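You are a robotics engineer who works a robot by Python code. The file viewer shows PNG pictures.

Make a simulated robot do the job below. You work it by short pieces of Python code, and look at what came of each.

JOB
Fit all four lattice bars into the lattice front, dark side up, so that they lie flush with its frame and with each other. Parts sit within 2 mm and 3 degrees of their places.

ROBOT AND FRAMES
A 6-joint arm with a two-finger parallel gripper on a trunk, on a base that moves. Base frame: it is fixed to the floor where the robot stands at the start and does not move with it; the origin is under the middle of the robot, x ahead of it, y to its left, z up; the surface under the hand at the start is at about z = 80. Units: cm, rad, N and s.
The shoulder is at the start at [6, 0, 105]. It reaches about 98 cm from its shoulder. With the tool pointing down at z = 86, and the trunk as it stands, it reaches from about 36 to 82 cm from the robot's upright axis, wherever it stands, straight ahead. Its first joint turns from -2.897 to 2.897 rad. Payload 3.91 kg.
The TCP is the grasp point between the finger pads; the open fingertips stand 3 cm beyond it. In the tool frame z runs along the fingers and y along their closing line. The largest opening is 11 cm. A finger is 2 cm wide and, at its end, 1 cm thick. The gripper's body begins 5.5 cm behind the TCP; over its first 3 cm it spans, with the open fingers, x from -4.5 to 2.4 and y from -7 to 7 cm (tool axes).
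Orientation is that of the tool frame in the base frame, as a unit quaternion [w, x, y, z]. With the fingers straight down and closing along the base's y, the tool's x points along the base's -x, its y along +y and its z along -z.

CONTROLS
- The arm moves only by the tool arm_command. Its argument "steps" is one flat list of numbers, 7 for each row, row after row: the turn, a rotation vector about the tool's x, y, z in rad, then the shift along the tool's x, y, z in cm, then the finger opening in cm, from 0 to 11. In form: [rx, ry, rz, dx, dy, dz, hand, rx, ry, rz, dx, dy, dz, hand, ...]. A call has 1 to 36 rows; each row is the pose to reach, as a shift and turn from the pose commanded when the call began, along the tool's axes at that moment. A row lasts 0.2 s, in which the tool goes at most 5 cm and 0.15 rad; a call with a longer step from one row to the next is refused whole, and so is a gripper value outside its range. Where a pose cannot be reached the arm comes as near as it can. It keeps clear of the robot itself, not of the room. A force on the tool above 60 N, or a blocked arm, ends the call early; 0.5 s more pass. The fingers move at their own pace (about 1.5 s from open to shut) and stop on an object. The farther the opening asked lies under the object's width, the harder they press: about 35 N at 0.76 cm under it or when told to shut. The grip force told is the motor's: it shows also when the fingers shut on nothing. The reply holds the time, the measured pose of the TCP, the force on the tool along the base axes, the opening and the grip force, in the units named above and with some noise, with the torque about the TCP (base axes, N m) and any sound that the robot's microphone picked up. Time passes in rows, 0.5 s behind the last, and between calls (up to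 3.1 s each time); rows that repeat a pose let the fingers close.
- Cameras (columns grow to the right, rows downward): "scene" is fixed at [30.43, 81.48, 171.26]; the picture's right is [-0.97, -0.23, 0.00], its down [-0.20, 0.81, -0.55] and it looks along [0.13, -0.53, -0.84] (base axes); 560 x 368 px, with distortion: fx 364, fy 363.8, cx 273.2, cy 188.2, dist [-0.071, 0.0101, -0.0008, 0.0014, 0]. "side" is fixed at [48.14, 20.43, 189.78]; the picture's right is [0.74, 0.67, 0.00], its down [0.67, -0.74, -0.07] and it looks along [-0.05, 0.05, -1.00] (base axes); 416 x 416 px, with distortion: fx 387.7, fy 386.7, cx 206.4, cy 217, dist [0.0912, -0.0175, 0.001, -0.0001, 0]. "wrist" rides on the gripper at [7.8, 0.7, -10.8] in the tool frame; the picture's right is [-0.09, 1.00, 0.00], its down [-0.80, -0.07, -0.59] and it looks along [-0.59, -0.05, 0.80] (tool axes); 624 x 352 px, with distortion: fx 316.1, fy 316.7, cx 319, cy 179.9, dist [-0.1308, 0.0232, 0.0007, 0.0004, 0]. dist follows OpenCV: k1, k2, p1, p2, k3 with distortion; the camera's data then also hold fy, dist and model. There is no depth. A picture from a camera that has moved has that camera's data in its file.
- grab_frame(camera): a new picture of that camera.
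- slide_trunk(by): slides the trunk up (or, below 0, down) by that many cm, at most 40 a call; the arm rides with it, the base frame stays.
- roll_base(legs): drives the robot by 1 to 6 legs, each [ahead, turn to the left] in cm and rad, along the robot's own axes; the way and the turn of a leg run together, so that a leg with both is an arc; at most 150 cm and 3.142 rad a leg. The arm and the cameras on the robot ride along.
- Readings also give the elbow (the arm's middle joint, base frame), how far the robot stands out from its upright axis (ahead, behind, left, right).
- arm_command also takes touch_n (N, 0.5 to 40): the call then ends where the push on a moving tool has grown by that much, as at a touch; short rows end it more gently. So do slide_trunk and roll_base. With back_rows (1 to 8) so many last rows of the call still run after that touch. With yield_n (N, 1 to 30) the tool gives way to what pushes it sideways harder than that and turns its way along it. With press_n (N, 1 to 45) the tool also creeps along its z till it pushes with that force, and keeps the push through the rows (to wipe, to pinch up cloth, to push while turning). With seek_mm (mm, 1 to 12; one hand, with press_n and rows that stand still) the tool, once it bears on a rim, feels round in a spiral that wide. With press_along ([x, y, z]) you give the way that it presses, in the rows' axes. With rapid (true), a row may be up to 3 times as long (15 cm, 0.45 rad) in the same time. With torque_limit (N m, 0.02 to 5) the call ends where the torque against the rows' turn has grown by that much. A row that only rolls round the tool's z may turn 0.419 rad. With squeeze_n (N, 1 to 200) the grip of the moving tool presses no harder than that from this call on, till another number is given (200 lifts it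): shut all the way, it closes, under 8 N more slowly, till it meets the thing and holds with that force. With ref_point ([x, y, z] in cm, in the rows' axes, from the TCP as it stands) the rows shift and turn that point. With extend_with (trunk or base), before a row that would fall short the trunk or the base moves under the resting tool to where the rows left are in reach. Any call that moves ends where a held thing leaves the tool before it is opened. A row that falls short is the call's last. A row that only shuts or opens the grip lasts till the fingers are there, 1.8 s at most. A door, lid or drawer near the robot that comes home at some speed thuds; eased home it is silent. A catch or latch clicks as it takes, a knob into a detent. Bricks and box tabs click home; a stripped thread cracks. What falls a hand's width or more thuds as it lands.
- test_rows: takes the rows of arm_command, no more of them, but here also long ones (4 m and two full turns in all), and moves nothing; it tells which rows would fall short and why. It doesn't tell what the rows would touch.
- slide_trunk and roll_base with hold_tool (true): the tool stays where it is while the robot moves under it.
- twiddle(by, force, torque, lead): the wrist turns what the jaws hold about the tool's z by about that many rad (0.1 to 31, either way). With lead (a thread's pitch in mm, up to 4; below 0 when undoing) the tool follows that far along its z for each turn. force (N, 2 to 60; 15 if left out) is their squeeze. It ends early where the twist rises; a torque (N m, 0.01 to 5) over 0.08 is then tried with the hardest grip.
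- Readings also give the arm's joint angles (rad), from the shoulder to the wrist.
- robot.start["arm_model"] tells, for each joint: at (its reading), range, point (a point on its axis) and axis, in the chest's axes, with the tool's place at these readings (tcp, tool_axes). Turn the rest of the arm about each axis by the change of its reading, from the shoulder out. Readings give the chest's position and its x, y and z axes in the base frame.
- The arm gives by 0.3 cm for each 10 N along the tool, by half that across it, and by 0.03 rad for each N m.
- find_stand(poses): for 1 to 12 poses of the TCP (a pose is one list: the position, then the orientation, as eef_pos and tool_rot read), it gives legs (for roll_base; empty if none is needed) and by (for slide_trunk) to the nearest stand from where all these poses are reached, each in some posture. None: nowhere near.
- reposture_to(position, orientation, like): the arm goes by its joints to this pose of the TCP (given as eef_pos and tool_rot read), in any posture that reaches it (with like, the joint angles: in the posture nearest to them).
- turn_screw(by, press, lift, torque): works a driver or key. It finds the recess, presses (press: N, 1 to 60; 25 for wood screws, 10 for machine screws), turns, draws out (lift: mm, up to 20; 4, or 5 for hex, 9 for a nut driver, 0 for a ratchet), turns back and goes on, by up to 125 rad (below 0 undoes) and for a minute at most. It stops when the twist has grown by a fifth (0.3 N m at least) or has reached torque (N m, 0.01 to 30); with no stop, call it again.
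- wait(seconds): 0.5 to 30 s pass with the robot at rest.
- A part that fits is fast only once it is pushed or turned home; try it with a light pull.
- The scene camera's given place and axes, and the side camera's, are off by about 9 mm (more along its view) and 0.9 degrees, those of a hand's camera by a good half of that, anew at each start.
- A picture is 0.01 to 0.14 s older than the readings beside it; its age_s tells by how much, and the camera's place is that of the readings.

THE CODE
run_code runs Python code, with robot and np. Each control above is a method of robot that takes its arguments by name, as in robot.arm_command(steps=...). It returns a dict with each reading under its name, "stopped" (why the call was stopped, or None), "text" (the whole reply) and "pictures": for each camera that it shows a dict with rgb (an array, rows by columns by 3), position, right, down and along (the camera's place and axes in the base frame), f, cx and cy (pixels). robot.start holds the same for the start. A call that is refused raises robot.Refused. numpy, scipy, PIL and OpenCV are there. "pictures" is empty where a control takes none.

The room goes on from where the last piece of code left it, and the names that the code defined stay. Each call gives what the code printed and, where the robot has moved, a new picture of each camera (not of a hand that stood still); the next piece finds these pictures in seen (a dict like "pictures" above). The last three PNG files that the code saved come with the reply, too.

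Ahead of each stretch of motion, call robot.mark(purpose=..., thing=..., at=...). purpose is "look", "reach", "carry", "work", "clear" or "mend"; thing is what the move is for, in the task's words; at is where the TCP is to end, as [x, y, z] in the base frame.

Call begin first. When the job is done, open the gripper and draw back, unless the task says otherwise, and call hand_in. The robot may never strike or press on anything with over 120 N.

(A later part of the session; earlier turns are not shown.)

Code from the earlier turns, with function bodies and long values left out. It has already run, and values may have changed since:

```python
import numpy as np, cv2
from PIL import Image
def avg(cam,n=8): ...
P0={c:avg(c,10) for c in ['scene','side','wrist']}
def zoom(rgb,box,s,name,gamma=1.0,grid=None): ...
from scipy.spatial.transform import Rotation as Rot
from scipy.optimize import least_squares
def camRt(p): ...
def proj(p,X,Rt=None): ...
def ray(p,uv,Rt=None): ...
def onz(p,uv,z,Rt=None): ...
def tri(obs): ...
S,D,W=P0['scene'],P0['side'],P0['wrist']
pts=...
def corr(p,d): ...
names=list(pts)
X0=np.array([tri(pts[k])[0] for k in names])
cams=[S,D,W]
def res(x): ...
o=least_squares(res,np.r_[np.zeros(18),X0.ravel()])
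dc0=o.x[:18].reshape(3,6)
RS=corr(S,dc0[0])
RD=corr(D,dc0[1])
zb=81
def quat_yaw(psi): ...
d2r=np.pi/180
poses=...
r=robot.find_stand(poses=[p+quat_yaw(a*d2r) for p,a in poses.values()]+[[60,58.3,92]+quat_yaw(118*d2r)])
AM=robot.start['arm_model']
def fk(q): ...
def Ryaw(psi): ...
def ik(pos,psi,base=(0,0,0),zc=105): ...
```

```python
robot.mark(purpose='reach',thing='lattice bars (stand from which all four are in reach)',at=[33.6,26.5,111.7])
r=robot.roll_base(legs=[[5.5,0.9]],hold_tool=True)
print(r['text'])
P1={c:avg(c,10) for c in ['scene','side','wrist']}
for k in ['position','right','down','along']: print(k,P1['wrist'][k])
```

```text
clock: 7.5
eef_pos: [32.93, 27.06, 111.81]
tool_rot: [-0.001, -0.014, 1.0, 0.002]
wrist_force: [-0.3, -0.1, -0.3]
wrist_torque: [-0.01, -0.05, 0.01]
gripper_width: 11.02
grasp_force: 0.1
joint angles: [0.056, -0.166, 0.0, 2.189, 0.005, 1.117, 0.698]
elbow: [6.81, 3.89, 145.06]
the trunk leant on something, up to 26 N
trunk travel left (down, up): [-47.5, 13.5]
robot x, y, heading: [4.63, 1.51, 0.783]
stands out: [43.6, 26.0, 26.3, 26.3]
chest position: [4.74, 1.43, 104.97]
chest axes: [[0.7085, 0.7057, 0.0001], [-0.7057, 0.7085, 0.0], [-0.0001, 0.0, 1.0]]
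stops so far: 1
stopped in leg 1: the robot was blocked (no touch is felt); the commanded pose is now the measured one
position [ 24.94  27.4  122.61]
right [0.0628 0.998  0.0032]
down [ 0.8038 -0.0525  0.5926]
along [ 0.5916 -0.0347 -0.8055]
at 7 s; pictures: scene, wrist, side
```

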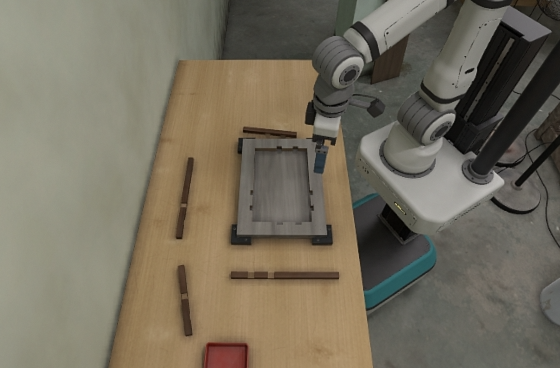

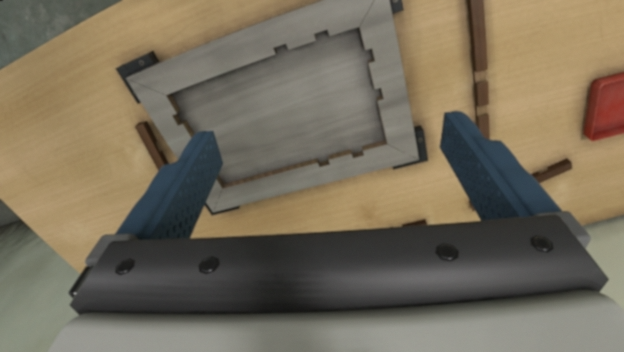

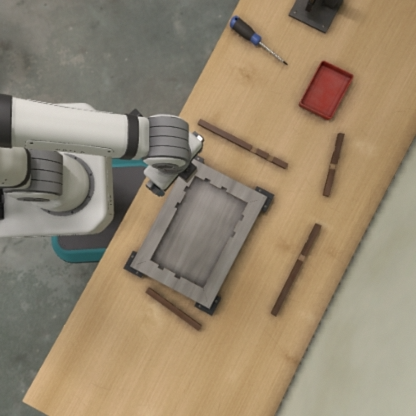

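```python
zoom(P1['scene']['rgb'],(320,80,560,330),4,'a.png',0.7,20)
zoom(P1['side']['rgb'],(0,90,200,300),5,'b.png',0.7,20)
dif=np.abs(P1['side']['rgb']-P0['side']['rgb']).mean(2); dif2=np.abs(P1['scene']['rgb']-P0['scene']['rgb']).mean(2)
im=np.zeros((416,976),np.uint8); im[:,:416]=np.clip(dif*8,0,255); im[:368,416:]=np.clip(dif2*8,0,255)
Image.fromarray(im).save('c.png')
print('plate side',np.round(onz(D,[(113,222),(113,160),(100,233),(105,153)],89,RD),1))
print('plate scene',np.round(onz(S,[(360,140),(358,157),(425,220),(440,222)],89,RS),1))
```

```text
plate side [[25.4  8.1 89. ]
 [14.3 20.1 89. ]
 [24.8  3.8 89. ]
 [11.5 20.1 89. ]]
plate scene [[22.9  4.4 89. ]
 [22.7 11.1 89. ]
 [ 3.2 27.7 89. ]
 [-0.7 27.4 89. ]]
at 7 s; pictures: a.png, b.png, c.png
```

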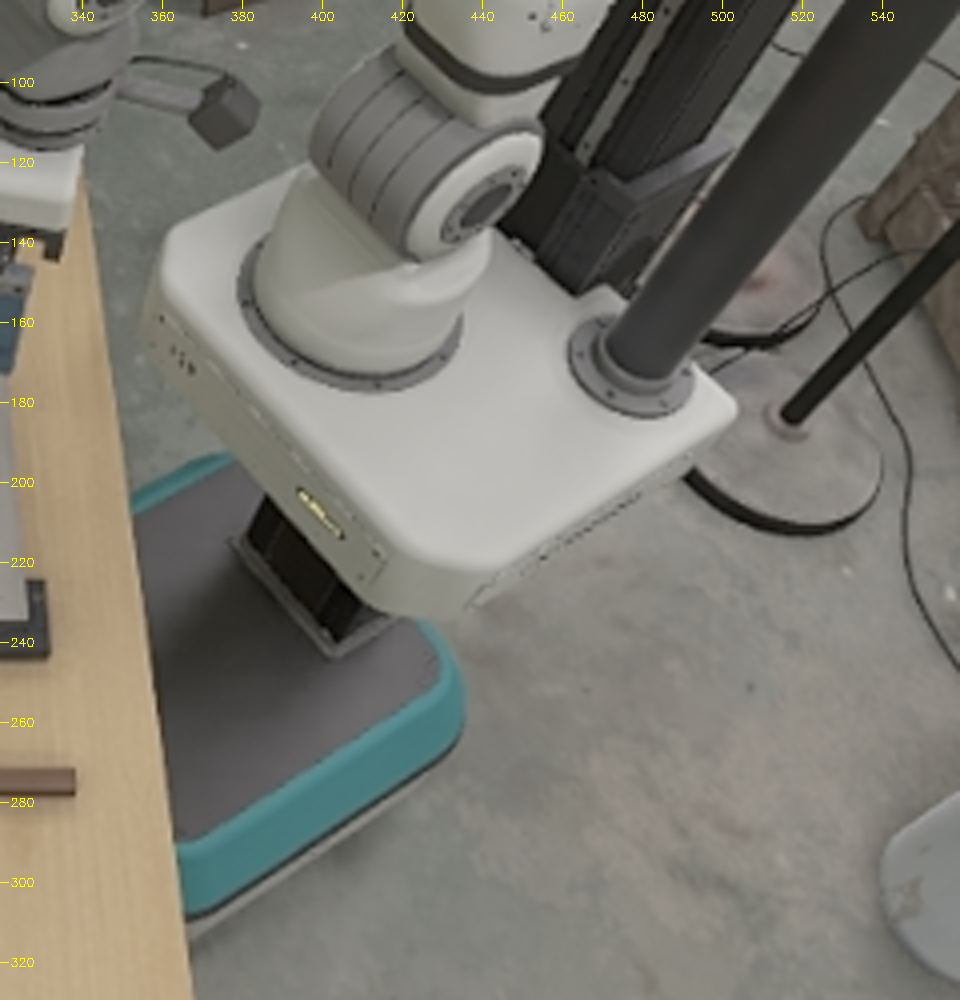

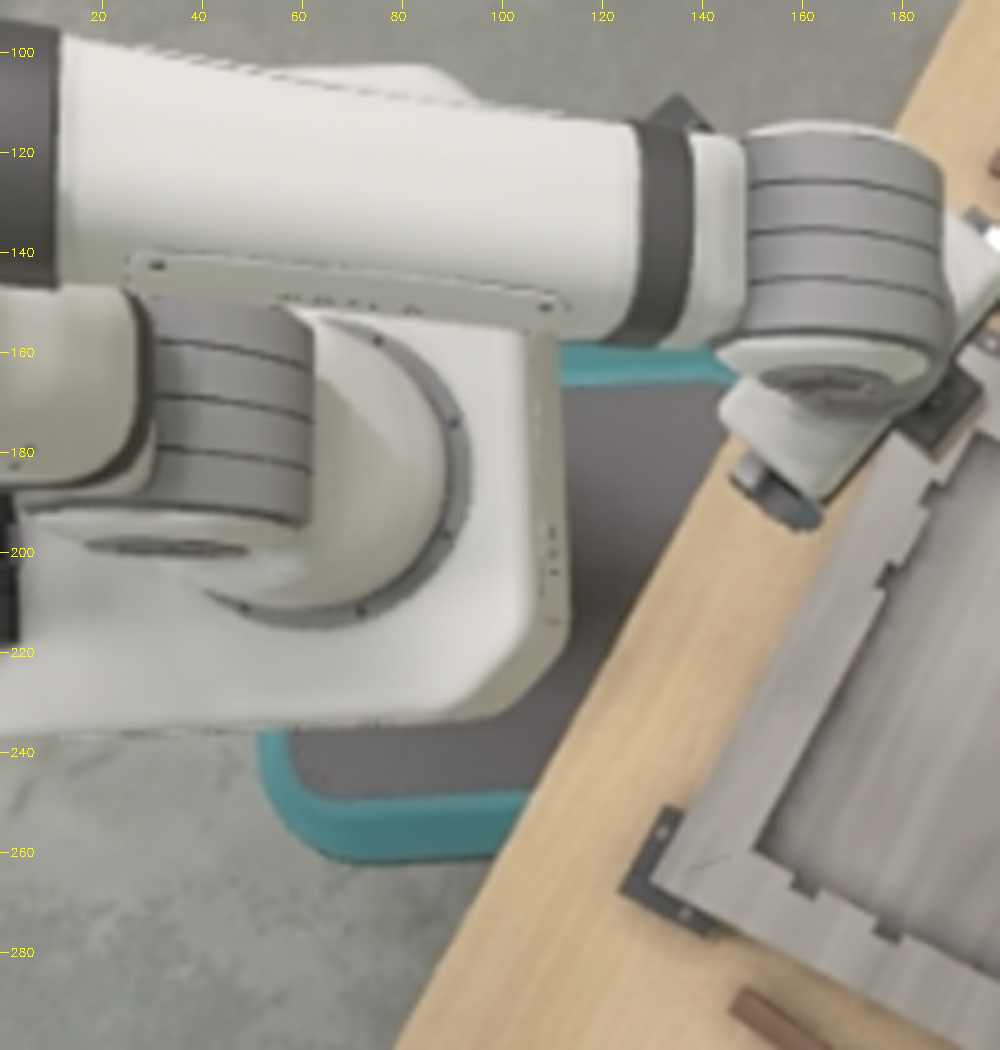

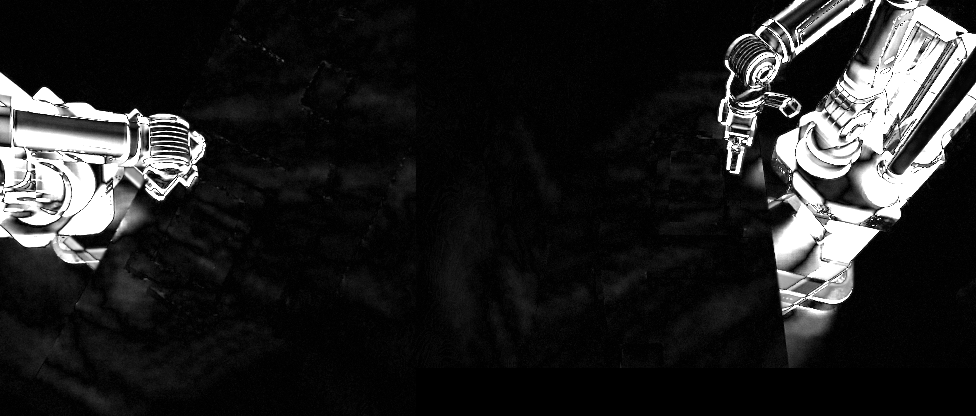

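```python
def q2R(q): return Rot.from_quat([q[1],q[2],q[3],q[0]]).as_matrix()
LOG=[]
CMD={'p':np.array(r['eef_pos'],float),'R':q2R(r['tool_rot']),'g':11.0}
def rows_for(poses):
    out=[]
    for p,R,g in poses:
        rv=Rot.from_matrix(CMD['R'].T@R).as_rotvec(); d=CMD['R'].T@(p-CMD['p'])
        out+=[*map(float,rv),*map(float,d),float(g)]
    return out
def path(wps,g=None,vmax=4.0,wmax=0.12,nmin=2,blend=True):
    """smooth path through waypoints [(p,R)], corners rounded; eased start and end"""
    P=[CMD['p']]+[np.array(w[0],float) for w in wps]; Rs=[CMD['R']]+[w[1] for w in wps]
    rv=[Rot.from_matrix(R@Rs[0].T).as_rotvec() for R in Rs]
    X=np.c_[np.array(P)/vmax,np.array(rv)/wmax]
    seg=np.maximum(np.linalg.norm(np.diff(X[:,:3],axis=0),axis=1),np.linalg.norm(np.diff(X[:,3:],axis=0),axis=1))+1e-6
    s=np.r_[0,np.cumsum(seg)]; T=s[-1]
    n=max(nmin,int(np.ceil(T+2)))
    tt=np.arange(1,n+1)-0.5; v=np.minimum(1,np.minimum(tt,n-tt)/2.0); u=np.cumsum(v); u=u/u[-1]*T
    Y=np.stack([np.interp(u,s,X[:,i]) for i in range(6)],1)
    if blend and len(wps)>1 and n>4:
        Z=np.r_[X[:1],Y]; Z2=Z.copy(); Z2[1:-1]=0.2*Z[:-2]+0.6*Z[1:-1]+0.2*Z[2:]; Y=Z2[1:]
    g1=CMD['g'] if g is None else g
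    return [(y[:3]*vmax,Rot.from_rotvec(y[3:]*wmax).as_matrix()@Rs[0],CMD['g']+(g1-CMD['g'])*min(1,(i+1)/max(1,n-2))) for i,y in enumerate(Y)]
def run(poses,**kw):
    global r
    r=robot.arm_command(steps=rows_for(poses),**kw)
    CMD['p'],CMD['R'],CMD['g']=poses[-1][0].copy(),poses[-1][1].copy(),poses[-1][2]
    if r['stopped']:
        CMD['p']=np.array(r['eef_pos'],float); CMD['R']=q2R(r['tool_rot'])
    LOG.append({'cmd':(CMD['p'].copy(),CMD['R'].copy()),'r':{k:v for k,v in r.items() if k!='pictures'},'cam':{k:v for k,v in r['pictures'].get('wrist',{}).items() if k!='rgb'}})
    print(r['text']); return r
V={'0':P0,'1':P1}
def snap(name,n=8,cams=('scene','side','wrist')):
    V[name]={c:avg(c,n) for c in cams}; V[name]['rd']=LOG[-1]; return V[name]
print(ik([60,58.3,83.3],-62*d2r,(4.7,1.45,0.783)),ik([39.3,20.3,85],104*d2r,(4.7,1.45,0.783)))
tgt=np.array([35.84,48.12,93.5])
robot.mark(purpose='reach',thing='long lattice bar with both notches up',at=tgt.tolist())
run(path([(tgt,Ryaw(14.4*d2r))],g=5.0))
snap('Apre')
for k in ['position','right','down','along']: print(k,V['Apre']['wrist'][k],LOG[-1]['cam'].get(k))
zoom(V['Apre']['wrist']['rgb'],(0,0,624,260),2.5,'a.png',0.7,20)
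```

```text
(array([-0.02,  1.18,  0.85, -0.  ,  1.11,  1.88]), np.float64(0.0)) (array([ 0.33,  0.42,  2.44, -0.  ,  0.28, -1.37]), np.float64(0.0))
clock: 9.9
eef_pos: [35.79, 48.24, 93.44]
tool_rot: [0.0, -0.127, 0.992, 0.001]
wrist_force: [0.6, 0.5, -1.2]
wrist_torque: [0.04, 0.01, 0.01]
gripper_width: 5.04
grasp_force: 0.0
joint angles: [-0.223, 0.494, 0.0, 1.895, 0.002, 0.75, 0.754]
elbow: [20.97, 24.62, 138.56]
joints allow a turn about the tool's z of: [2.269, -3.665]
the trunk leant on something, up to 5 N
trunk travel left (down, up): [-47.5, 13.5]
robot x, y, heading: [4.62, 1.51, 0.783]
stands out: [60.4, 26.0, 26.3, 26.3]
chest position: [4.73, 1.45, 104.97]
chest axes: [[0.7085, 0.7057, 0.0], [-0.7057, 0.7085, -0.0002], [-0.0001, 0.0002, 1.0]]
stops so far: 1
position [ 28.16  46.85 104.22] None
right [-0.1633  0.9866  0.0016] None
down [0.793  0.1302 0.5952] None
along [ 0.5869  0.0984 -0.8036] None
at 10 s; pictures: scene, wrist, side, a.png
```

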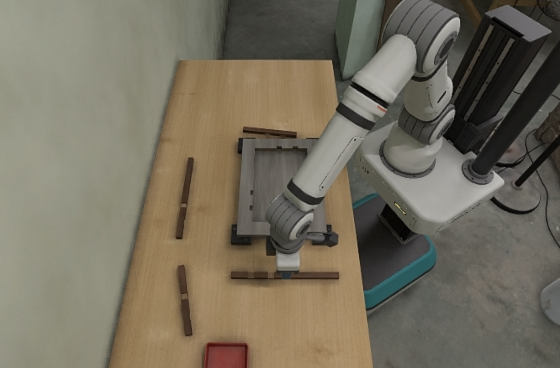

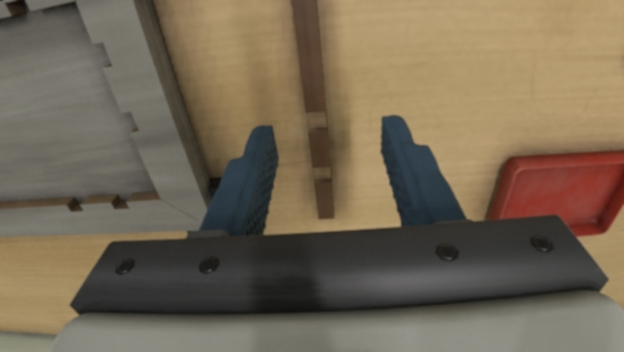

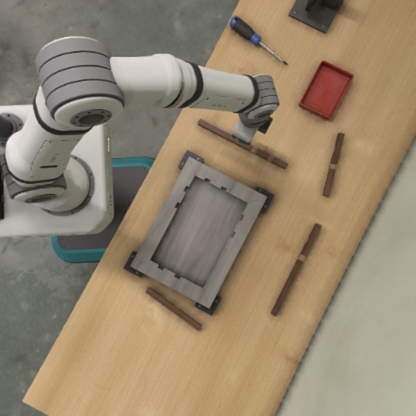

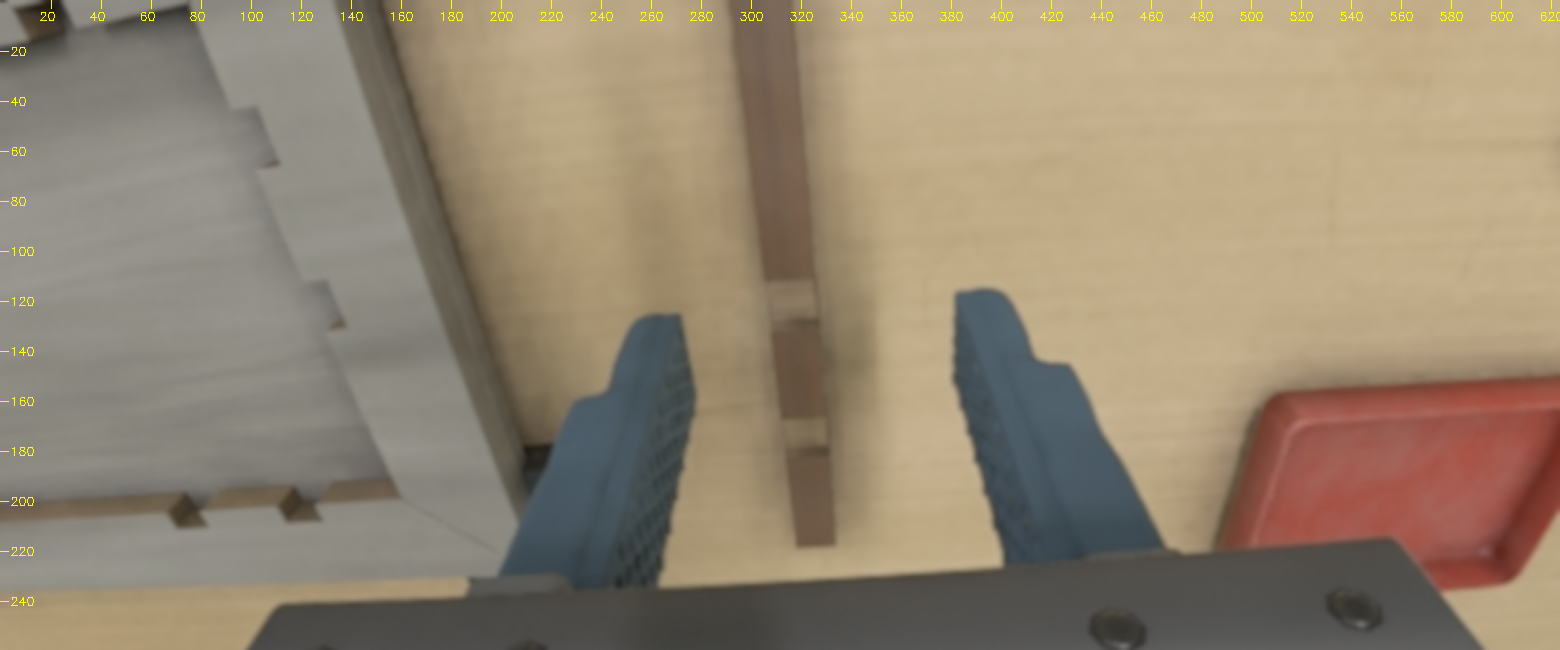

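```python
robot.mark(purpose='mend',thing='trunk clear of the table edge',at=tgt.tolist())
r=robot.roll_base(legs=[[-1.5,0.0]],hold_tool=True)
print(r['text'])
LOG.append({'cmd':(CMD['p'].copy(),CMD['R'].copy()),'r':{k:v for k,v in r.items() if k!='pictures'},'cam':{}})
snap('Apre2')
for k in ['position','right','down','along']: print(k,V['Apre2']['wrist'][k])
```

```text
clock: 10.8
eef_pos: [35.69, 48.31, 93.58]
tool_rot: [0.0, -0.126, 0.992, 0.002]
wrist_force: [-0.5, 0.0, 0.5]
wrist_torque: [-0.04, -0.02, 0.02]
gripper_width: 5.04
grasp_force: 0.2
joint angles: [-0.216, 0.52, 0.0, 1.848, 0.003, 0.773, 0.745]
elbow: [20.4, 24.02, 137.54]
trunk travel left (down, up): [-47.5, 13.5]
robot x, y, heading: [3.36, 0.65, 0.786]
stands out: [61.8, 26.0, 26.3, 26.3]
chest position: [3.59, 0.32, 105.0]
chest axes: [[0.7085, 0.7057, 0.0006], [-0.7057, 0.7085, 0.0], [-0.0005, -0.0004, 1.0]]
stops so far: 1
position [ 27.98  46.82 104.28]
right [-0.1635  0.9866  0.0031]
down [0.7933 0.1296 0.5949]
along [ 0.5864  0.0997 -0.8039]
at 11 s; pictures: scene, wrist, side
```

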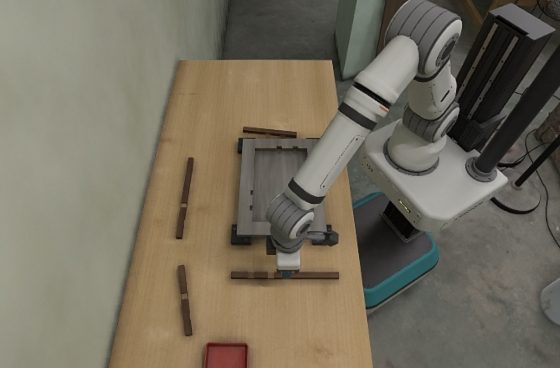

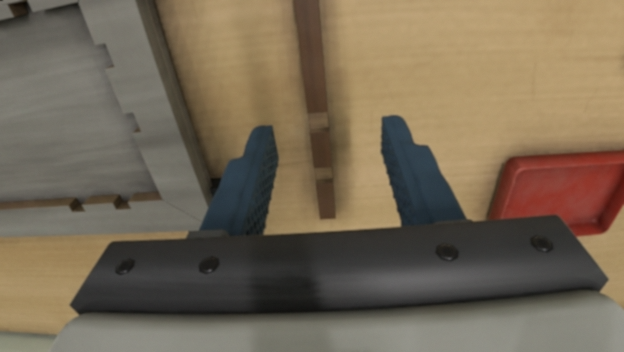

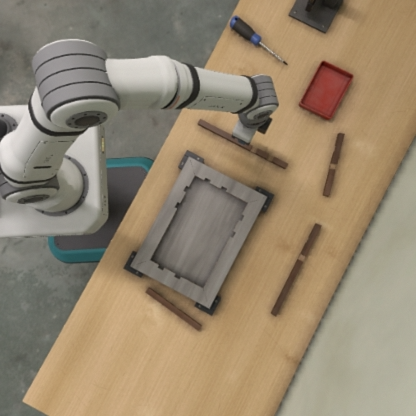

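```python
w=V['Apre2']['wrist']['rgb']
zoom(w,(0,0,180,140),8,'a.png',0.7,10)
zoom(w,(40,160,240,250),7,'b.png',0.7,10)
zoom(w,(250,90,420,240),7,'c.png',0.7,10)
```

```text
at 11 s; pictures: a.png, b.png, c.png
```

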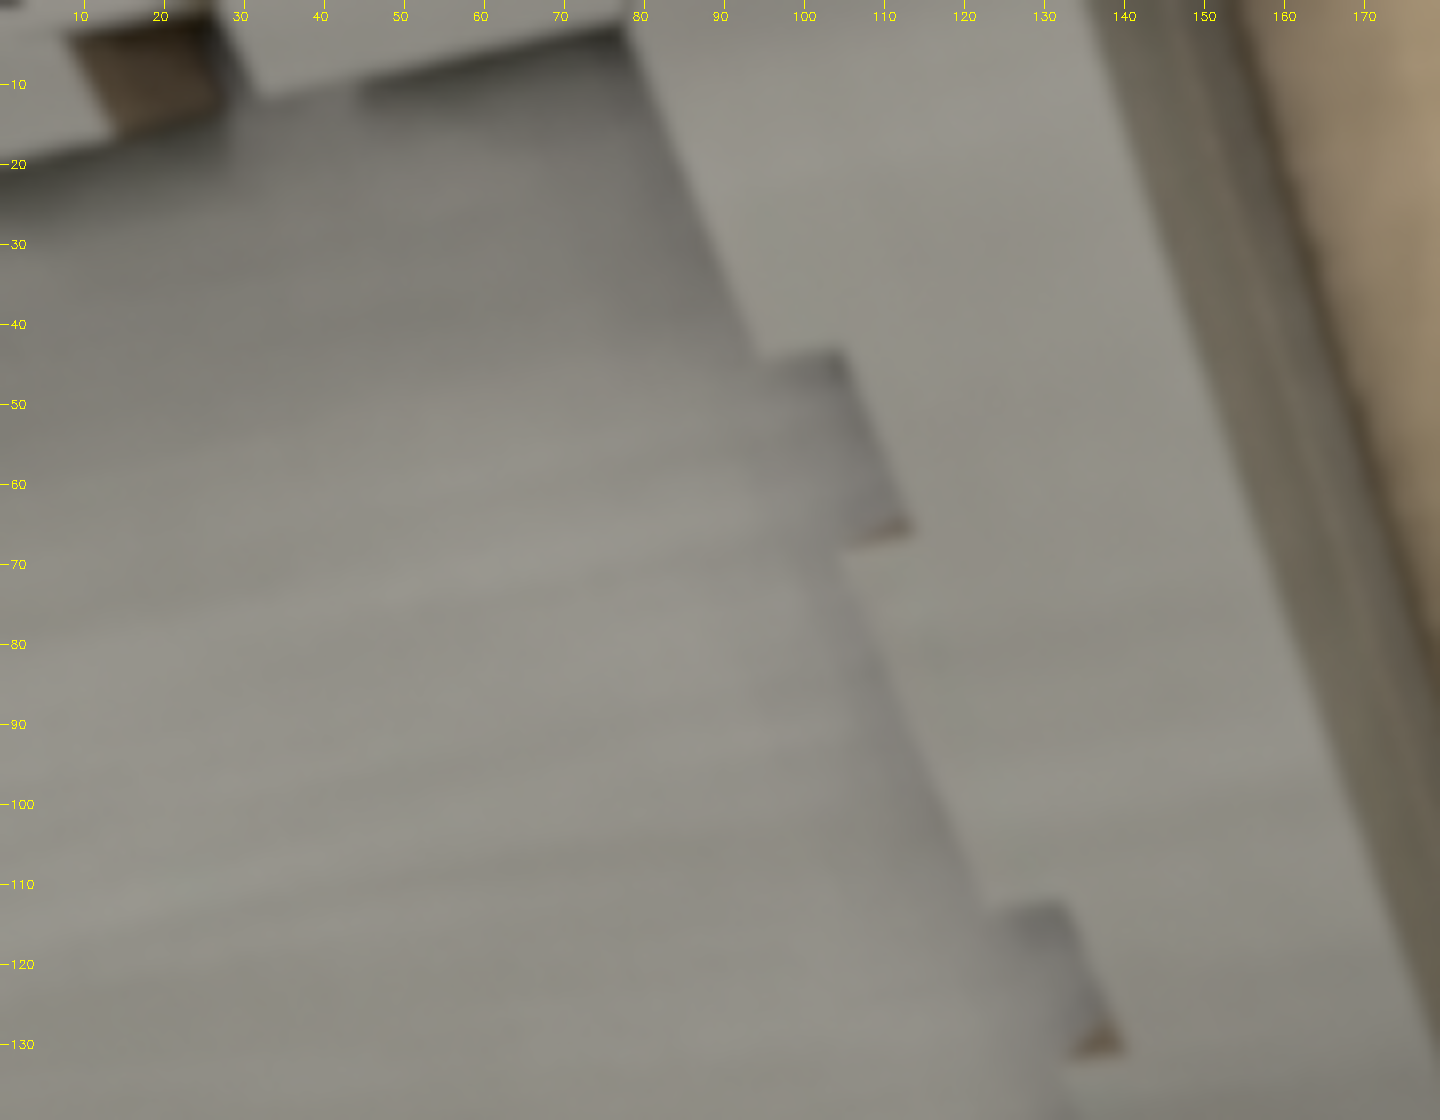

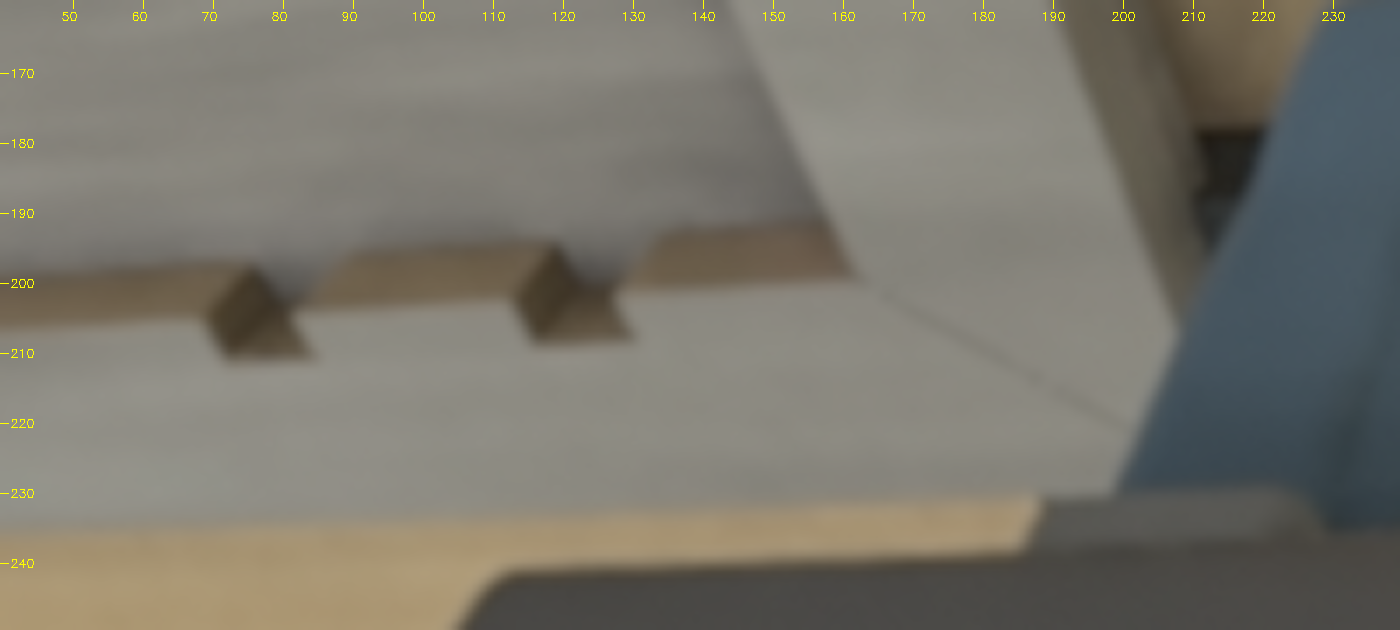

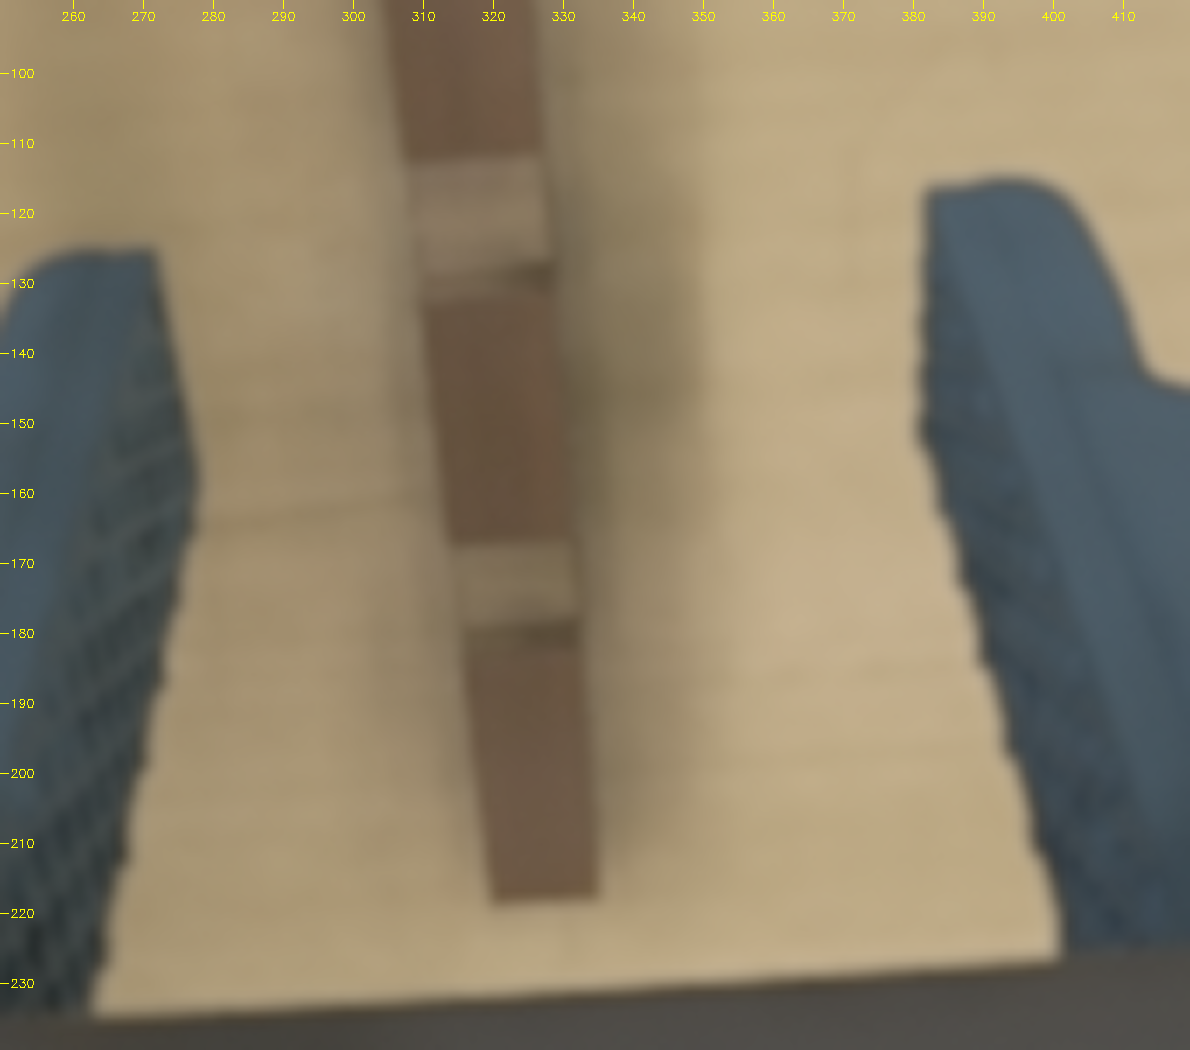

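```python
src=r'''
import numpy as np, cv2
from scipy.ndimage import map_coordinates
from scipy.spatial.transform import Rotation as Rot
from scipy.optimize import least_squares
def Rz(a): c,s=np.cos(a),np.sin(a); return np.array([[c,-s,0],[s,c,0],[0,0,1.]])
def rv2R(v): return cv2.Rodrigues(np.asarray(v,float))[0]
PAR={}; PRI={}
def par(k,v,s):
    if k not in PAR: PAR[k]=np.atleast_1d(np.array(v,float)).copy(); PRI[k]=(PAR[k].copy(),np.ones(len(PAR[k]))*s)
# geometry: FG = Wi Li Wo Lo uL1 uL2 vS1 vS2 ws ds hf ; BG = Ll Ls wb tb wn
def bar_geo(P,b):
    Wi,Li,Wo,Lo,uL1,uL2,vS1,vS2,ws,ds,hf=P['FG']; Ll,Ls,wb,tb,wn=P['BG']
    if b=='A': return Ll,[vS1,vS2],[]
    if b=='B': return Ll,[vS2],[vS1]
    if b=='C': return Ls,[uL2],[uL1]
    if b=='D': return Ls,[],[uL1,uL2]
def frame_edges(P):
    Wi,Li,Wo,Lo,uL1,uL2,vS1,vS2,ws,ds,hf=P['FG']; E=[]  # (a,b,normal,wall depth,kind)
    for s in (-1,1):
        E.append(((s*Wo/2,-Lo/2,0),(s*Wo/2,Lo/2,0),(s,0,0),3.0,'fo'))
        E.append(((-Wo/2,s*Lo/2,0),(Wo/2,s*Lo/2,0),(0,s,0),3.0,'fo'))
        c=[-Li/2,vS2-ws/2,vS2+ws/2,vS1-ws/2,vS1+ws/2,Li/2]
        for i in (0,2,4):
            E.append(((s*Wi/2,c[i],0),(s*Wi/2,c[i+1],0),(-s,0,0),hf,'fi'))
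            E.append(((s*Wi/2,c[i],-hf),(s*Wi/2,c[i+1],-hf),(-s,0,0),-hf,'fb'))
        for i in (1,3):
            E.append(((s*(Wi/2+ds),c[i],0),(s*(Wi/2+ds),c[i+1],0),(-s,0,0),hf,'fs'))
            E.append(((s*Wi/2,c[i],0),(s*(Wi/2+ds),c[i],0),(0,1,0),hf,'fs'))
            E.append(((s*Wi/2,c[i+1],0),(s*(Wi/2+ds),c[i+1],0),(0,-1,0),hf,'fs'))
        c=[-Wi/2,uL1-ws/2,uL1+ws/2,uL2-ws/2,uL2+ws/2,Wi/2]
        for i in (0,2,4):
            E.append(((c[i],s*Li/2,0),(c[i+1],s*Li/2,0),(0,-s,0),hf,'fi'))
            E.append(((c[i],s*Li/2,-hf),(c[i+1],s*Li/2,-hf),(0,-s,0),-hf,'fb'))
        for i in (1,3):
            E.append(((c[i],s*(Li/2+ds),0),(c[i+1],s*(Li/2+ds),0),(0,-s,0),hf,'fs'))
            E.append(((c[i],s*Li/2,0),(c[i],s*(Li/2+ds),0),(1,0,0),hf,'fs'))
            E.append(((c[i+1],s*Li/2,0),(c[i+1],s*(Li/2+ds),0),(-1,0,0),hf,'fs'))
    return E
def bar_edges(P,b):
    L,top,bot=bar_geo(P,b); _,_,wb,tb,wn=P['BG']; E=[]
    def cuts(ns):
        c=[-L/2]
        for n in sorted(ns): c+=[n-wn/2,n+wn/2]
        return c+[L/2]
    for s in (-1,1):
        c=cuts(top)
        for i in range(0,len(c),2): E.append(((c[i],s*wb/2,0),(c[i+1],s*wb/2,0),(0,s,0),tb,'bt'))
        c=cuts(bot)
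        for i in range(0,len(c),2): E.append(((c[i],s*wb/2,-tb),(c[i+1],s*wb/2,-tb),(0,s,0),-tb,'bb'))
        E.append(((s*L/2,-wb/2,0),(s*L/2,wb/2,0),(s,0,0),tb,'bt'))
        E.append(((s*L/2,-wb/2,-tb),(s*L/2,wb/2,-tb),(s,0,0),-tb,'bb'))
        for n in top: E.append(((n+s*wn/2,-wb/2,0),(n+s*wn/2,wb/2,0),(-s,0,0),tb/2,'bn'))
    return E
def cam_base(p):
    if '_Rt' not in p:
        R=np.array([p['right'],p['down'],p['along']],float); U,_,Vt=np.linalg.svd(R); p['_Rt']=(U@Vt,np.array(p['position'],float))
    return p['_Rt']
def cam_pose(P,V,vn,c):
    R,t=cam_base(V[vn][c])
    d=P['cam_'+c]
    if c=='wrist':
        e=P['n_'+vn]; return rv2R(d[:3])@R@rv2R(e[:3]).T, t+R.T@d[3:]+e[3:]
    return rv2R(d[:3])@R,t+d[3:]
def obj_pose(P,V,vn,o):
    if o=='F': f=P['F']; return Rz(f[3]),f[:3].copy()
    q=P[o]
    if o[1]=='t': return Rz(q[2]),np.array([q[0],q[1],P['zt'][0]+P['BG'][3]])
    if o[1]=='h':   # held: pose in the wrist camera's frame
        R,t=cam_pose(P,V,vn,'wrist'); return R.T@rv2R(q[:3])@HR[o],t+R.T@q[3:]
    if o[1]=='p':   # placed: u,v,z,yaw,pitch in the frame
        f=P['F']; Rf=Rz(f[3]); return Rf@Rz(q[3])@rv2R([0,q[4],0]),f[:3]+Rf@q[:3]
HR={}
def prj(p,Rt,X):
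    R,t=Rt; c=(X-t)@R.T; x=c[...,0]/c[...,2]; y=c[...,1]/c[...,2]
    k1,k2,p1,p2,k3=p['dist']; r2=x*x+y*y; d=1+k1*r2+k2*r2*r2
    return np.stack([p['f']*(x*d+2*p1*x*y+p2*(r2+2*x*x))+p['cx'],p['fy']*(y*d+p1*(r2+2*y*y)+2*p2*x*y)+p['cy']],-1)
def edges_of(P,o): return frame_edges(P) if o=='F' else bar_edges(P,o[0])
def boxes_of(P,o):
    if o=='F':
        Wi,Li,Wo,Lo=P['FG'][:4]
        return [((-Wo/2,-Lo/2,-3),(-Wi/2,Lo/2,0)),((Wi/2,-Lo/2,-3),(Wo/2,Lo/2,0)),((-Wo/2,-Lo/2,-3),(Wo/2,-Li/2,0)),((-Wo/2,Li/2,-3),(Wo/2,Lo/2,0))]
    L=bar_geo(P,o[0])[0]; wb,tb=P['BG'][2:4]; return [((-L/2,-wb/2,-tb),(L/2,wb/2,0))]
def hit(o,X,lo,hi):
    d=X-o
    with np.errstate(divide='ignore',invalid='ignore'):
        t1=(np.array(lo)-o)/d; t2=(np.array(hi)-o)/d
    a=np.minimum(t1,t2).max(1); b=np.maximum(t1,t2).min(1)
    return (a<b)&(a<1)&(b>0)
def robot_mask(P,V,vn,c):
    p=V[vn][c]
    if '_m' in p: return p['_m']
    im=p['rgb']; H,W=im.shape[:2]
    if c=='wrist':
        m=((im[...,2]-im[...,0])>6).astype(np.uint8); m[:95]=0
        m=cv2.morphologyEx(m,cv2.MORPH_OPEN,np.ones((3,3)))
        m=cv2.morphologyEx(m,cv2.MORPH_CLOSE,np.ones((9,9)))
        m=cv2.dilate(m,np.ones((11,11)))
        cv2.fillPoly(m,[np.array([(95,228),(570,200),(624,260),(624,352),(35,352),(60,290)])],1)
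    else:
        m=np.zeros((H,W),np.uint8); rd=V[vn]['rd']['r']; Rt=cam_pose(P,V,vn,c)
        q=rd['tool_rot']; Rt_=Rot.from_quat([q[1],q[2],q[3],q[0]]).as_matrix(); T=np.array(rd['eef_pos']); g=rd['gripper_width']/2
        tp=lambda v:T+Rt_@np.array(v,float); el=np.array(rd['elbow']); ch=np.array(rd['chest position']); sh=ch+6*np.array(rd['chest axes'][0])
        caps=[(tp([0,s*(g+0.5),2.4]),tp([0,s*(g+1),-6]),2.0) for s in(-1,1)]+[(tp([-1,-5,-8]),tp([-1,5,-8]),4.5),(tp([0,0,-10]),tp([0,0,-22]),7.0),(tp([0,0,-14]),tp([10,0.7,-13]),4.0),(tp([0,0,-21]),el,8.0),(el,sh,9.5)]
        for a,b,rad in caps:
            for s in np.linspace(0,1,16):
                X=a+(b-a)*s; z=(Rt[0]@(X-Rt[1]))[2]; cc=Rt[0]@(X-Rt[1])
                if np.hypot(cc[0],cc[1])/z>1.1: continue
                uv=prj(p,Rt,X); cv2.circle(m,(int(uv[0]),int(uv[1])),int(rad*p['f']/z+2),1,-1)
    p['_m']=m; return m
def detect(P,V,vn,c,objs,rng=2.5):
    p=V[vn][c]; Rt=cam_pose(P,V,vn,c); im=p['rgb']; H,W=im.shape[:2]; m=robot_mask(P,V,vn,c); out=[]
    if '_c' not in p:
        from scipy.ndimage import spline_filter
        p['_c']=[spline_filter(im[...,k].astype(float),3) for k in range(3)]
    poses={o:obj_pose(P,V,vn,o) for o in objs}
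    for o in objs:
        Ro,to=poses[o]; rec=[]
        for ei,(a,b,n,h,kind) in enumerate(edges_of(P,o)):
            a=Ro@a+to; b=Ro@b+to; n=Ro@n
            tt=np.linspace(0,1,101); X=a+(b-a)*tt[:,None]; cc=(X-Rt[1])@Rt[0].T
            ok=(cc[:,2]>3)&(np.hypot(cc[:,0],cc[:,1])<1.45*cc[:,2])
            if ok.sum()<3: continue
            uv=prj(p,Rt,X[ok]); s=np.r_[0,np.cumsum(np.linalg.norm(np.diff(uv,axis=0),axis=1))]
            mg=2.5 if c=='wrist' else 1.5
            if s[-1]<2*mg+0.5: continue
            k=int((s[-1]-2*mg)/(3 if s[-1]>40 else 2))+1
            ss=np.linspace(mg,s[-1]-mg,k) if k>1 else np.array([s[-1]/2])
            t=np.interp(ss,s,tt[ok]); X=a+(b-a)*t[:,None]; uv=prj(p,Rt,X)
            tg=prj(p,Rt,X+(b-a)*1e-3)-uv; tg/=np.linalg.norm(tg,axis=1)[:,None]; nn=np.c_[-tg[:,1],tg[:,0]]
            vis=((Rt[1]-X)@n)>0
            wpx=np.abs(((prj(p,Rt,X-Ro[:,2]*h)-uv)*nn).sum(1))*vis
            w=np.ones(len(t))
            if kind in('fo','fi','fs'): w[(wpx>0.4)&(wpx<3.5)]=0.2
            if kind=='fb': w=(wpx>4.5)*0.5
            if kind=='bt': w=np.where(wpx<0.3,1,np.where(wpx>6,0.4,0))
            if kind=='bb': w=np.where(wpx>=0.3,0.4,0)
            if kind=='bn': w=np.where(wpx<0.3,1,0.)
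            if o[1:2]=='p' and kind=='bb': w=w*0.5
            ok=(w>0)&(uv[:,0]>5)&(uv[:,0]<W-6)&(uv[:,1]>4)&(uv[:,1]<H-6)
            ui=np.clip(np.round(uv).astype(int),0,[W-1,H-1]); ok&=m[ui[:,1],ui[:,0]]==0
            for o2 in objs:
                if o2==o: continue
                R2,t2=poses[o2]; mgn=0.2 if c=='wrist' else 0.5
                for lo,hi in boxes_of(P,o2):
                    ok&=~hit((Rt[1]-t2)@R2,(X-t2)@R2,np.array(lo)-mgn,np.array(hi)+mgn)
            if not ok.any(): continue
            t,uv,nn,tg,w=t[ok],uv[ok],nn[ok],tg[ok],w[ok]
            d=np.arange(-rng-1,rng+1.01,0.25)
            Q=uv[:,None,None]+nn[:,None,None]*d[None,:,None,None]+tg[:,None,None]*np.array([-1,0,1.])[None,None,:,None]*(1 if c=='wrist' else 0.5)
            I=np.stack([map_coordinates(ch,[Q[...,1],Q[...,0]],order=3,prefilter=False,mode='nearest').mean(2) for ch in p['_c']],-1)
            G=np.linalg.norm(I[:,4:]-I[:,:-4],axis=2); dd=d[2:-2]
            for i in range(len(t)):
                g=G[i]; pk=[j for j in range(1,len(g)-1) if g[j]>=g[j-1] and g[j]>g[j+1]]
                if not pk: continue
                j=max(pk,key=lambda j:g[j]*np.exp(-0.5*(dd[j]/(rng*0.8))**2))
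                if g[j]<4: continue
                off=dd[j]+0.25*0.5*(g[j-1]-g[j+1])/(g[j-1]-2*g[j]+g[j+1])
                rec.append((ei,t[i],*(uv[i]+nn[i]*off),*nn[i],w[i]*min(1,g[j]/14)))
        if rec: out.append((vn,c,o,np.array(rec)))
    return out
def resid(P,V,ob,cache):
    vn,c,o,a=ob
    if o[0] not in cache: cache[o[0]]=np.array([(e[0],e[1]) for e in edges_of(P,o)],float)
    E=cache[o[0]][a[:,0].astype(int)]; X=E[:,0]+(E[:,1]-E[:,0])*a[:,1:2]
    R,t=obj_pose(P,V,vn,o)
    return ((prj(V[vn][c],cam_pose(P,V,vn,c),X@R.T+t)-a[:,2:4])*a[:,4:6]).sum(1)
def deps(ob):
    vn,c,o,a=ob; s={'cam_'+c,o,'FG'}
    if c=='wrist' or o[1:2]=='h': s|={'n_'+vn,'cam_wrist'}
    if o!='F': s.add('BG')
    if o[1:2]=='t': s.add('zt')
    if o[1:2]=='p': s.add('F')
    return s
EXTRA=[]
def solve(V,obs,free=None,it=4,sig={'wrist':0.7,'scene':0.9,'side':0.9}):
    used=set().union(*[deps(o) for o in obs])
    keys=[k for k in PAR if k in used and (free is None or k in free)]
    idx={};n=0
    for k in keys: idx[k]=np.arange(n,n+len(PAR[k])); n+=len(PAR[k])
    for _ in range(it):
        Hs=np.zeros((n,n)); g=np.zeros(n); c0={}
        r0=[resid(PAR,V,o,c0) for o in obs]; Js=[np.zeros((len(r),n)) for r in r0]; dp=[deps(o) for o in obs]
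        e0=[np.atleast_1d(f(PAR)) for f in EXTRA]; Je=[np.zeros((len(e),n)) for e in e0]
        for k in keys:
            for j in range(len(PAR[k])):
                Q=dict(PAR); Q[k]=PAR[k].copy(); Q[k][j]+=1e-5; cc={} if k in('FG','BG') else c0
                for i,o in enumerate(obs):
                    if k in dp[i]: Js[i][:,idx[k][j]]=(resid(Q,V,o,cc)-r0[i])/1e-5
                for i,f in enumerate(EXTRA): Je[i][:,idx[k][j]]=(np.atleast_1d(f(Q))-e0[i])/1e-5
        for o,r,J in zip(obs,r0,Js):
            a=o[3]; cnt=np.bincount(a[:,0].astype(int))[a[:,0].astype(int)]
            w=a[:,6]**2/sig[o[1]]**2/(1+(r/0.5)**2)*3/np.sqrt(np.maximum(cnt,3))*V[o[0]].get('w_'+o[1],1)
            Hs+=J.T@(J*w[:,None]); g+=J.T@(w*r)
        for e,J in zip(e0,Je): Hs+=J.T@J; g+=J.T@e
        for k in keys:
            m,s=PRI[k]; Hs[idx[k],idx[k]]+=1/s**2; g[idx[k]]+=(PAR[k]-m)/s**2
        dx=-np.linalg.solve(Hs,g)
        for k in keys: PAR[k]=PAR[k]+dx[idx[k]]
    C=np.linalg.inv(Hs); return {k:np.sqrt(np.diag(C))[idx[k]] for k in keys}
def overlay(V,vn,c,objs,box,s,name,obs=None,gamma=0.7):
    from PIL import Image
    p=V[vn][c]; x0,y0,x1,y1=box
    im=cv2.resize(p['rgb'][y0:y1,x0:x1].astype(np.float32),None,fx=s,fy=s,interpolation=cv2.INTER_CUBIC)
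    im=np.ascontiguousarray((np.clip(im/255,0,1)**gamma*255).astype(np.uint8)); Rt=cam_pose(PAR,V,vn,c)
    tr=lambda uv:np.round(((uv-[x0,y0]+0.5)*s-0.5)*16).astype(np.int32)
    for o in objs:
        R,t=obj_pose(PAR,V,vn,o)
        for a,b,n,h,kind in edges_of(PAR,o):
            if kind in('fb','bb') and (Rt[1]-(R@a+t))@(R@n)<0: continue
            X=(np.array(a)+(np.array(b)-a)*np.linspace(0,1,30)[:,None])@R.T+t; cc=(X-Rt[1])@Rt[0].T
            ok=(cc[:,2]>3)&(np.hypot(cc[:,0],cc[:,1])<1.45*cc[:,2])
            if ok.sum()>1: cv2.polylines(im,[tr(prj(p,Rt,X[ok]))],False,(0,255,0) if o=='F' else (0,255,255),1,cv2.LINE_AA,4)
    for ob in obs or []:
        if ob[0]==vn and ob[1]==c:
            for q in tr(ob[3][:,2:4]): cv2.circle(im,tuple(map(int,q)),20,(255,0,0),-1,cv2.LINE_AA,4)
    if name: Image.fromarray(im).save(name)
    return im
'''
open('fitlib.py','w').write(src); exec(src)
V['0']['rd']={'r':{k:v for k,v in robot.start.items() if k!='pictures'}}
V['1']['rd']={'r':{'eef_pos':[32.93,27.06,111.81],'tool_rot':[-0.001,-0.014,1.0,0.002],'gripper_width':11,'elbow':[6.81,3.89,145.06],'chest position':[4.74,1.43,104.97],'chest axes':[[0.7085,0.7057,0]]}}
par('cam_scene',np.zeros(6),[0.009]*3+[0.6]*3); par('cam_side',np.zeros(6),[0.009]*3+[0.6]*3); par('cam_wrist',np.zeros(6),[0.005]*3+[0.3]*3)
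PAR['cam_scene']=dc0[0].copy(); PAR['cam_side']=dc0[1].copy(); PAR['cam_wrist']=np.r_[dc0[2][:3],camRt(W)[0]@dc0[2][3:]]
def addview(vn): par('n_'+vn,np.zeros(6),[0.0015]*3+[0.06]*3)
for vn in V: addview(vn)
par('F',[43.2,21.25,83.22,14.1*d2r],[2,2,2,0.1])
Rf=Rz(PAR['F'][3]); loc=lambda X:(X-PAR['F'][:3])@Rf
print(np.round(loc(onz(D,[(160.3,267),(177,275.7),(206.5,179.5),(223,187.7),(241,217),(232.5,233.7),(177,204.7)],83.22,RD)),2))
print(np.round(loc(o.x[18:].reshape(-1,3)[:7]),2))
```

```text
[[ -4.61 -13.62   0.  ]
 [  0.53 -13.58   0.  ]
 [ -4.68  13.63   0.  ]
 [  0.44  13.71   0.  ]
 [  8.6    8.77   0.  ]
 [  8.65   3.59   0.  ]
 [ -8.63   3.6    0.  ]]
[[ 12.25 -17.2    0.  ]
 [-12.09 -17.11   0.  ]
 [ 12.33  17.15   0.  ]
 [  8.11 -13.08   0.  ]
 [ -8.09 -13.08  -0.  ]
 [ -8.2   13.06  -0.  ]
 [  8.19  13.09  -0.  ]]
at 11 s; pictures: none, as the robot has not moved
```

```python
par('FG',[16.3,26.15,24.4,34.3,-4.63,0.48,8.75,3.6,1.6,0.85,1.2],[1,1,1,1,1,1,1,1,0.3,0.3,0.4])
par('BG',[27.7,17.9,1.5,1.2,1.6],[1,1,0.3,0.4,0.3]); par('zt',[80.2],0.7)
def bar0(k,e0,e1):  # e1 = end with positive local x
    e0,e1=np.array(e0),np.array(e1); d=e1-e0; par(k,[*(e0+e1)/2,np.arctan2(d[1],d[0])],[2,2,0.2])
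E=onz(D,[(199.3,121.5),(286.3,165.5),(318,223.7),(273.3,314),(341,133),(326,195.5),(147,289.5),(199.5,328)],81.3,RD)[:,:2]
bar0('At',E[0],E[1]); bar0('Bt',E[3],E[2]); bar0('Ct',E[4],E[5]); bar0('Dt',E[6],E[7])
allt=['F','At','Bt','Ct','Dt']
USE={(vn,c):list(allt) for vn in V for c in ['scene','side','wrist']}
for vn in ['1','Apre']:
    for c in ['scene','side']: del USE[(vn,c)]
def fit(rngs=(3,2,1.5),free=None,use=None):
    global OBS,SD
    use=use or USE
    for g in rngs:
        OBS=[ob for (vn,c),objs in use.items() for ob in detect(PAR,V,vn,c,objs,g)]
        SD=solve(V,OBS,free,it=3)
def show(keys=None):
    for k in keys or SD: print(k,np.round(PAR[k],4 if k[:2] in('ca','n_') else 3),'+-',np.round(SD[k],4 if k[:2] in('ca','n_') else 3))
def rms():
    for ob in OBS:
        rr=resid(PAR,V,ob,{}); print(ob[:3],len(rr),round(float(np.median(np.abs(rr))),2),end=' | ')
import time; t0=time.time(); fit((4,3,2,1.5)); print(time.time()-t0); show(); rms()
_=overlay(V,'Apre2','wrist',allt,(0,0,420,250),3.6,'a.png',OBS)
_=overlay(V,'Apre2','side',allt,(115,110,355,340),6,'b.png',OBS)
_=overlay(V,'0','scene',allt,(165,115,350,345),6,'c.png',OBS)
```

```text
9.852885484695435
cam_scene [-0.0109  0.0066  0.0147 -0.1362 -0.4366  0.498 ] +- [0.0025 0.0036 0.0031 0.3719 0.2923 0.3312]
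cam_side [-0.0005  0.0087 -0.0034 -0.2842 -0.2083  0.3323] +- [0.0041 0.0039 0.0031 0.4534 0.41   0.3004]
cam_wrist [-0.0046  0.0092  0.0029  0.1742  0.0116  0.2145] +- [0.0015 0.0021 0.0025 0.2121 0.2193 0.2384]
n_0 [-0.001   0.0001 -0.0005 -0.0305 -0.0141  0.0094] +- [0.001  0.0011 0.001  0.0479 0.0477 0.0424]
n_1 [ 0.0007 -0.0003  0.0012  0.031   0.0169 -0.0455] +- [0.001  0.0011 0.001  0.0472 0.047  0.0425]
n_Apre [ 0.      0.0007 -0.0002 -0.0593  0.064   0.0186] +- [0.0012 0.0011 0.001  0.0432 0.0441 0.0415]
n_Apre2 [-0.0007 -0.0002 -0.0008  0.0631 -0.0585  0.0107] +- [0.0012 0.0011 0.001  0.0431 0.0439 0.0413]
F [43.224 20.756 82.93   0.248] +- [0.252 0.247 0.264 0.003]
FG [16.536 26.507 24.578 34.555 -4.588  0.596  8.777  3.574  1.636  0.827
  1.401] +- [0.048 0.072 0.076 0.092 0.021 0.016 0.029 0.021 0.015 0.009 0.029]
BG [28.164 18.191  1.644  1.142  1.593] +- [0.112 0.092 0.013 0.056 0.052]
zt [80.025] +- [0.276]
At [35.66  47.615  0.249] +- [0.233 0.227 0.003]
Bt [70.233 30.929  1.821] +- [0.302 0.294 0.004]
Ct [58.721 60.141 -1.086] +- [0.275 0.276 0.005]
Dt [52.262  0.093  0.113] +- [0.296 0.291 0.006]
('0', 'scene', 'F') 188 0.15 | ('0', 'scene', 'At') 82 0.1 | ('0', 'scene', 'Bt') 61 0.12 | ('0', 'scene', 'Ct') 58 0.21 | ('0', 'scene', 'Dt') 30 0.12 | ('0', 'side', 'F') 205 0.12 | ('0', 'side', 'At') 60 0.08 | ('0', 'side', 'Bt') 74 0.14 | ('0', 'side', 'Ct') 53 0.19 | ('0', 'side', 'Dt') 50 0.09 | ('0', 'wrist', 'F') 485 0.16 | ('0', 'wrist', 'At') 92 0.12 | ('0', 'wrist', 'Ct') 30 0.07 | ('0', 'wrist', 'Dt') 29 0.07 | ('1', 'wrist', 'F') 489 0.14 | ('1', 'wrist', 'At') 84 0.11 | ('1', 'wrist', 'Ct') 21 0.08 | ('1', 'wrist', 'Dt') 31 0.07 | ('Apre', 'wrist', 'F') 315 0.1 | ('Apre', 'wrist', 'At') 152 0.17 | ('Apre2', 'scene', 'F') 72 0.17 | ('Apre2', 'scene',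 'At') 52 0.11 | ('Apre2', 'scene', 'Bt') 61 0.12 | ('Apre2', 'scene', 'Ct') 58 0.19 | ('Apre2', 'scene', 'Dt') 29 0.12 | ('Apre2', 'side', 'F') 258 0.12 | ('Apre2', 'side', 'At') 26 0.06 | ('Apre2', 'side', 'Bt') 74 0.15 | ('Apre2', 'side', 'Ct') 53 0.18 | ('Apre2', 'side', 'Dt') 50 0.1 | ('Apre2', 'wrist', 'F') 313 0.1 | ('Apre2', 'wrist', 'At') 145 0.14 |
at 11 s; pictures: a.png, b.png, c.png
```

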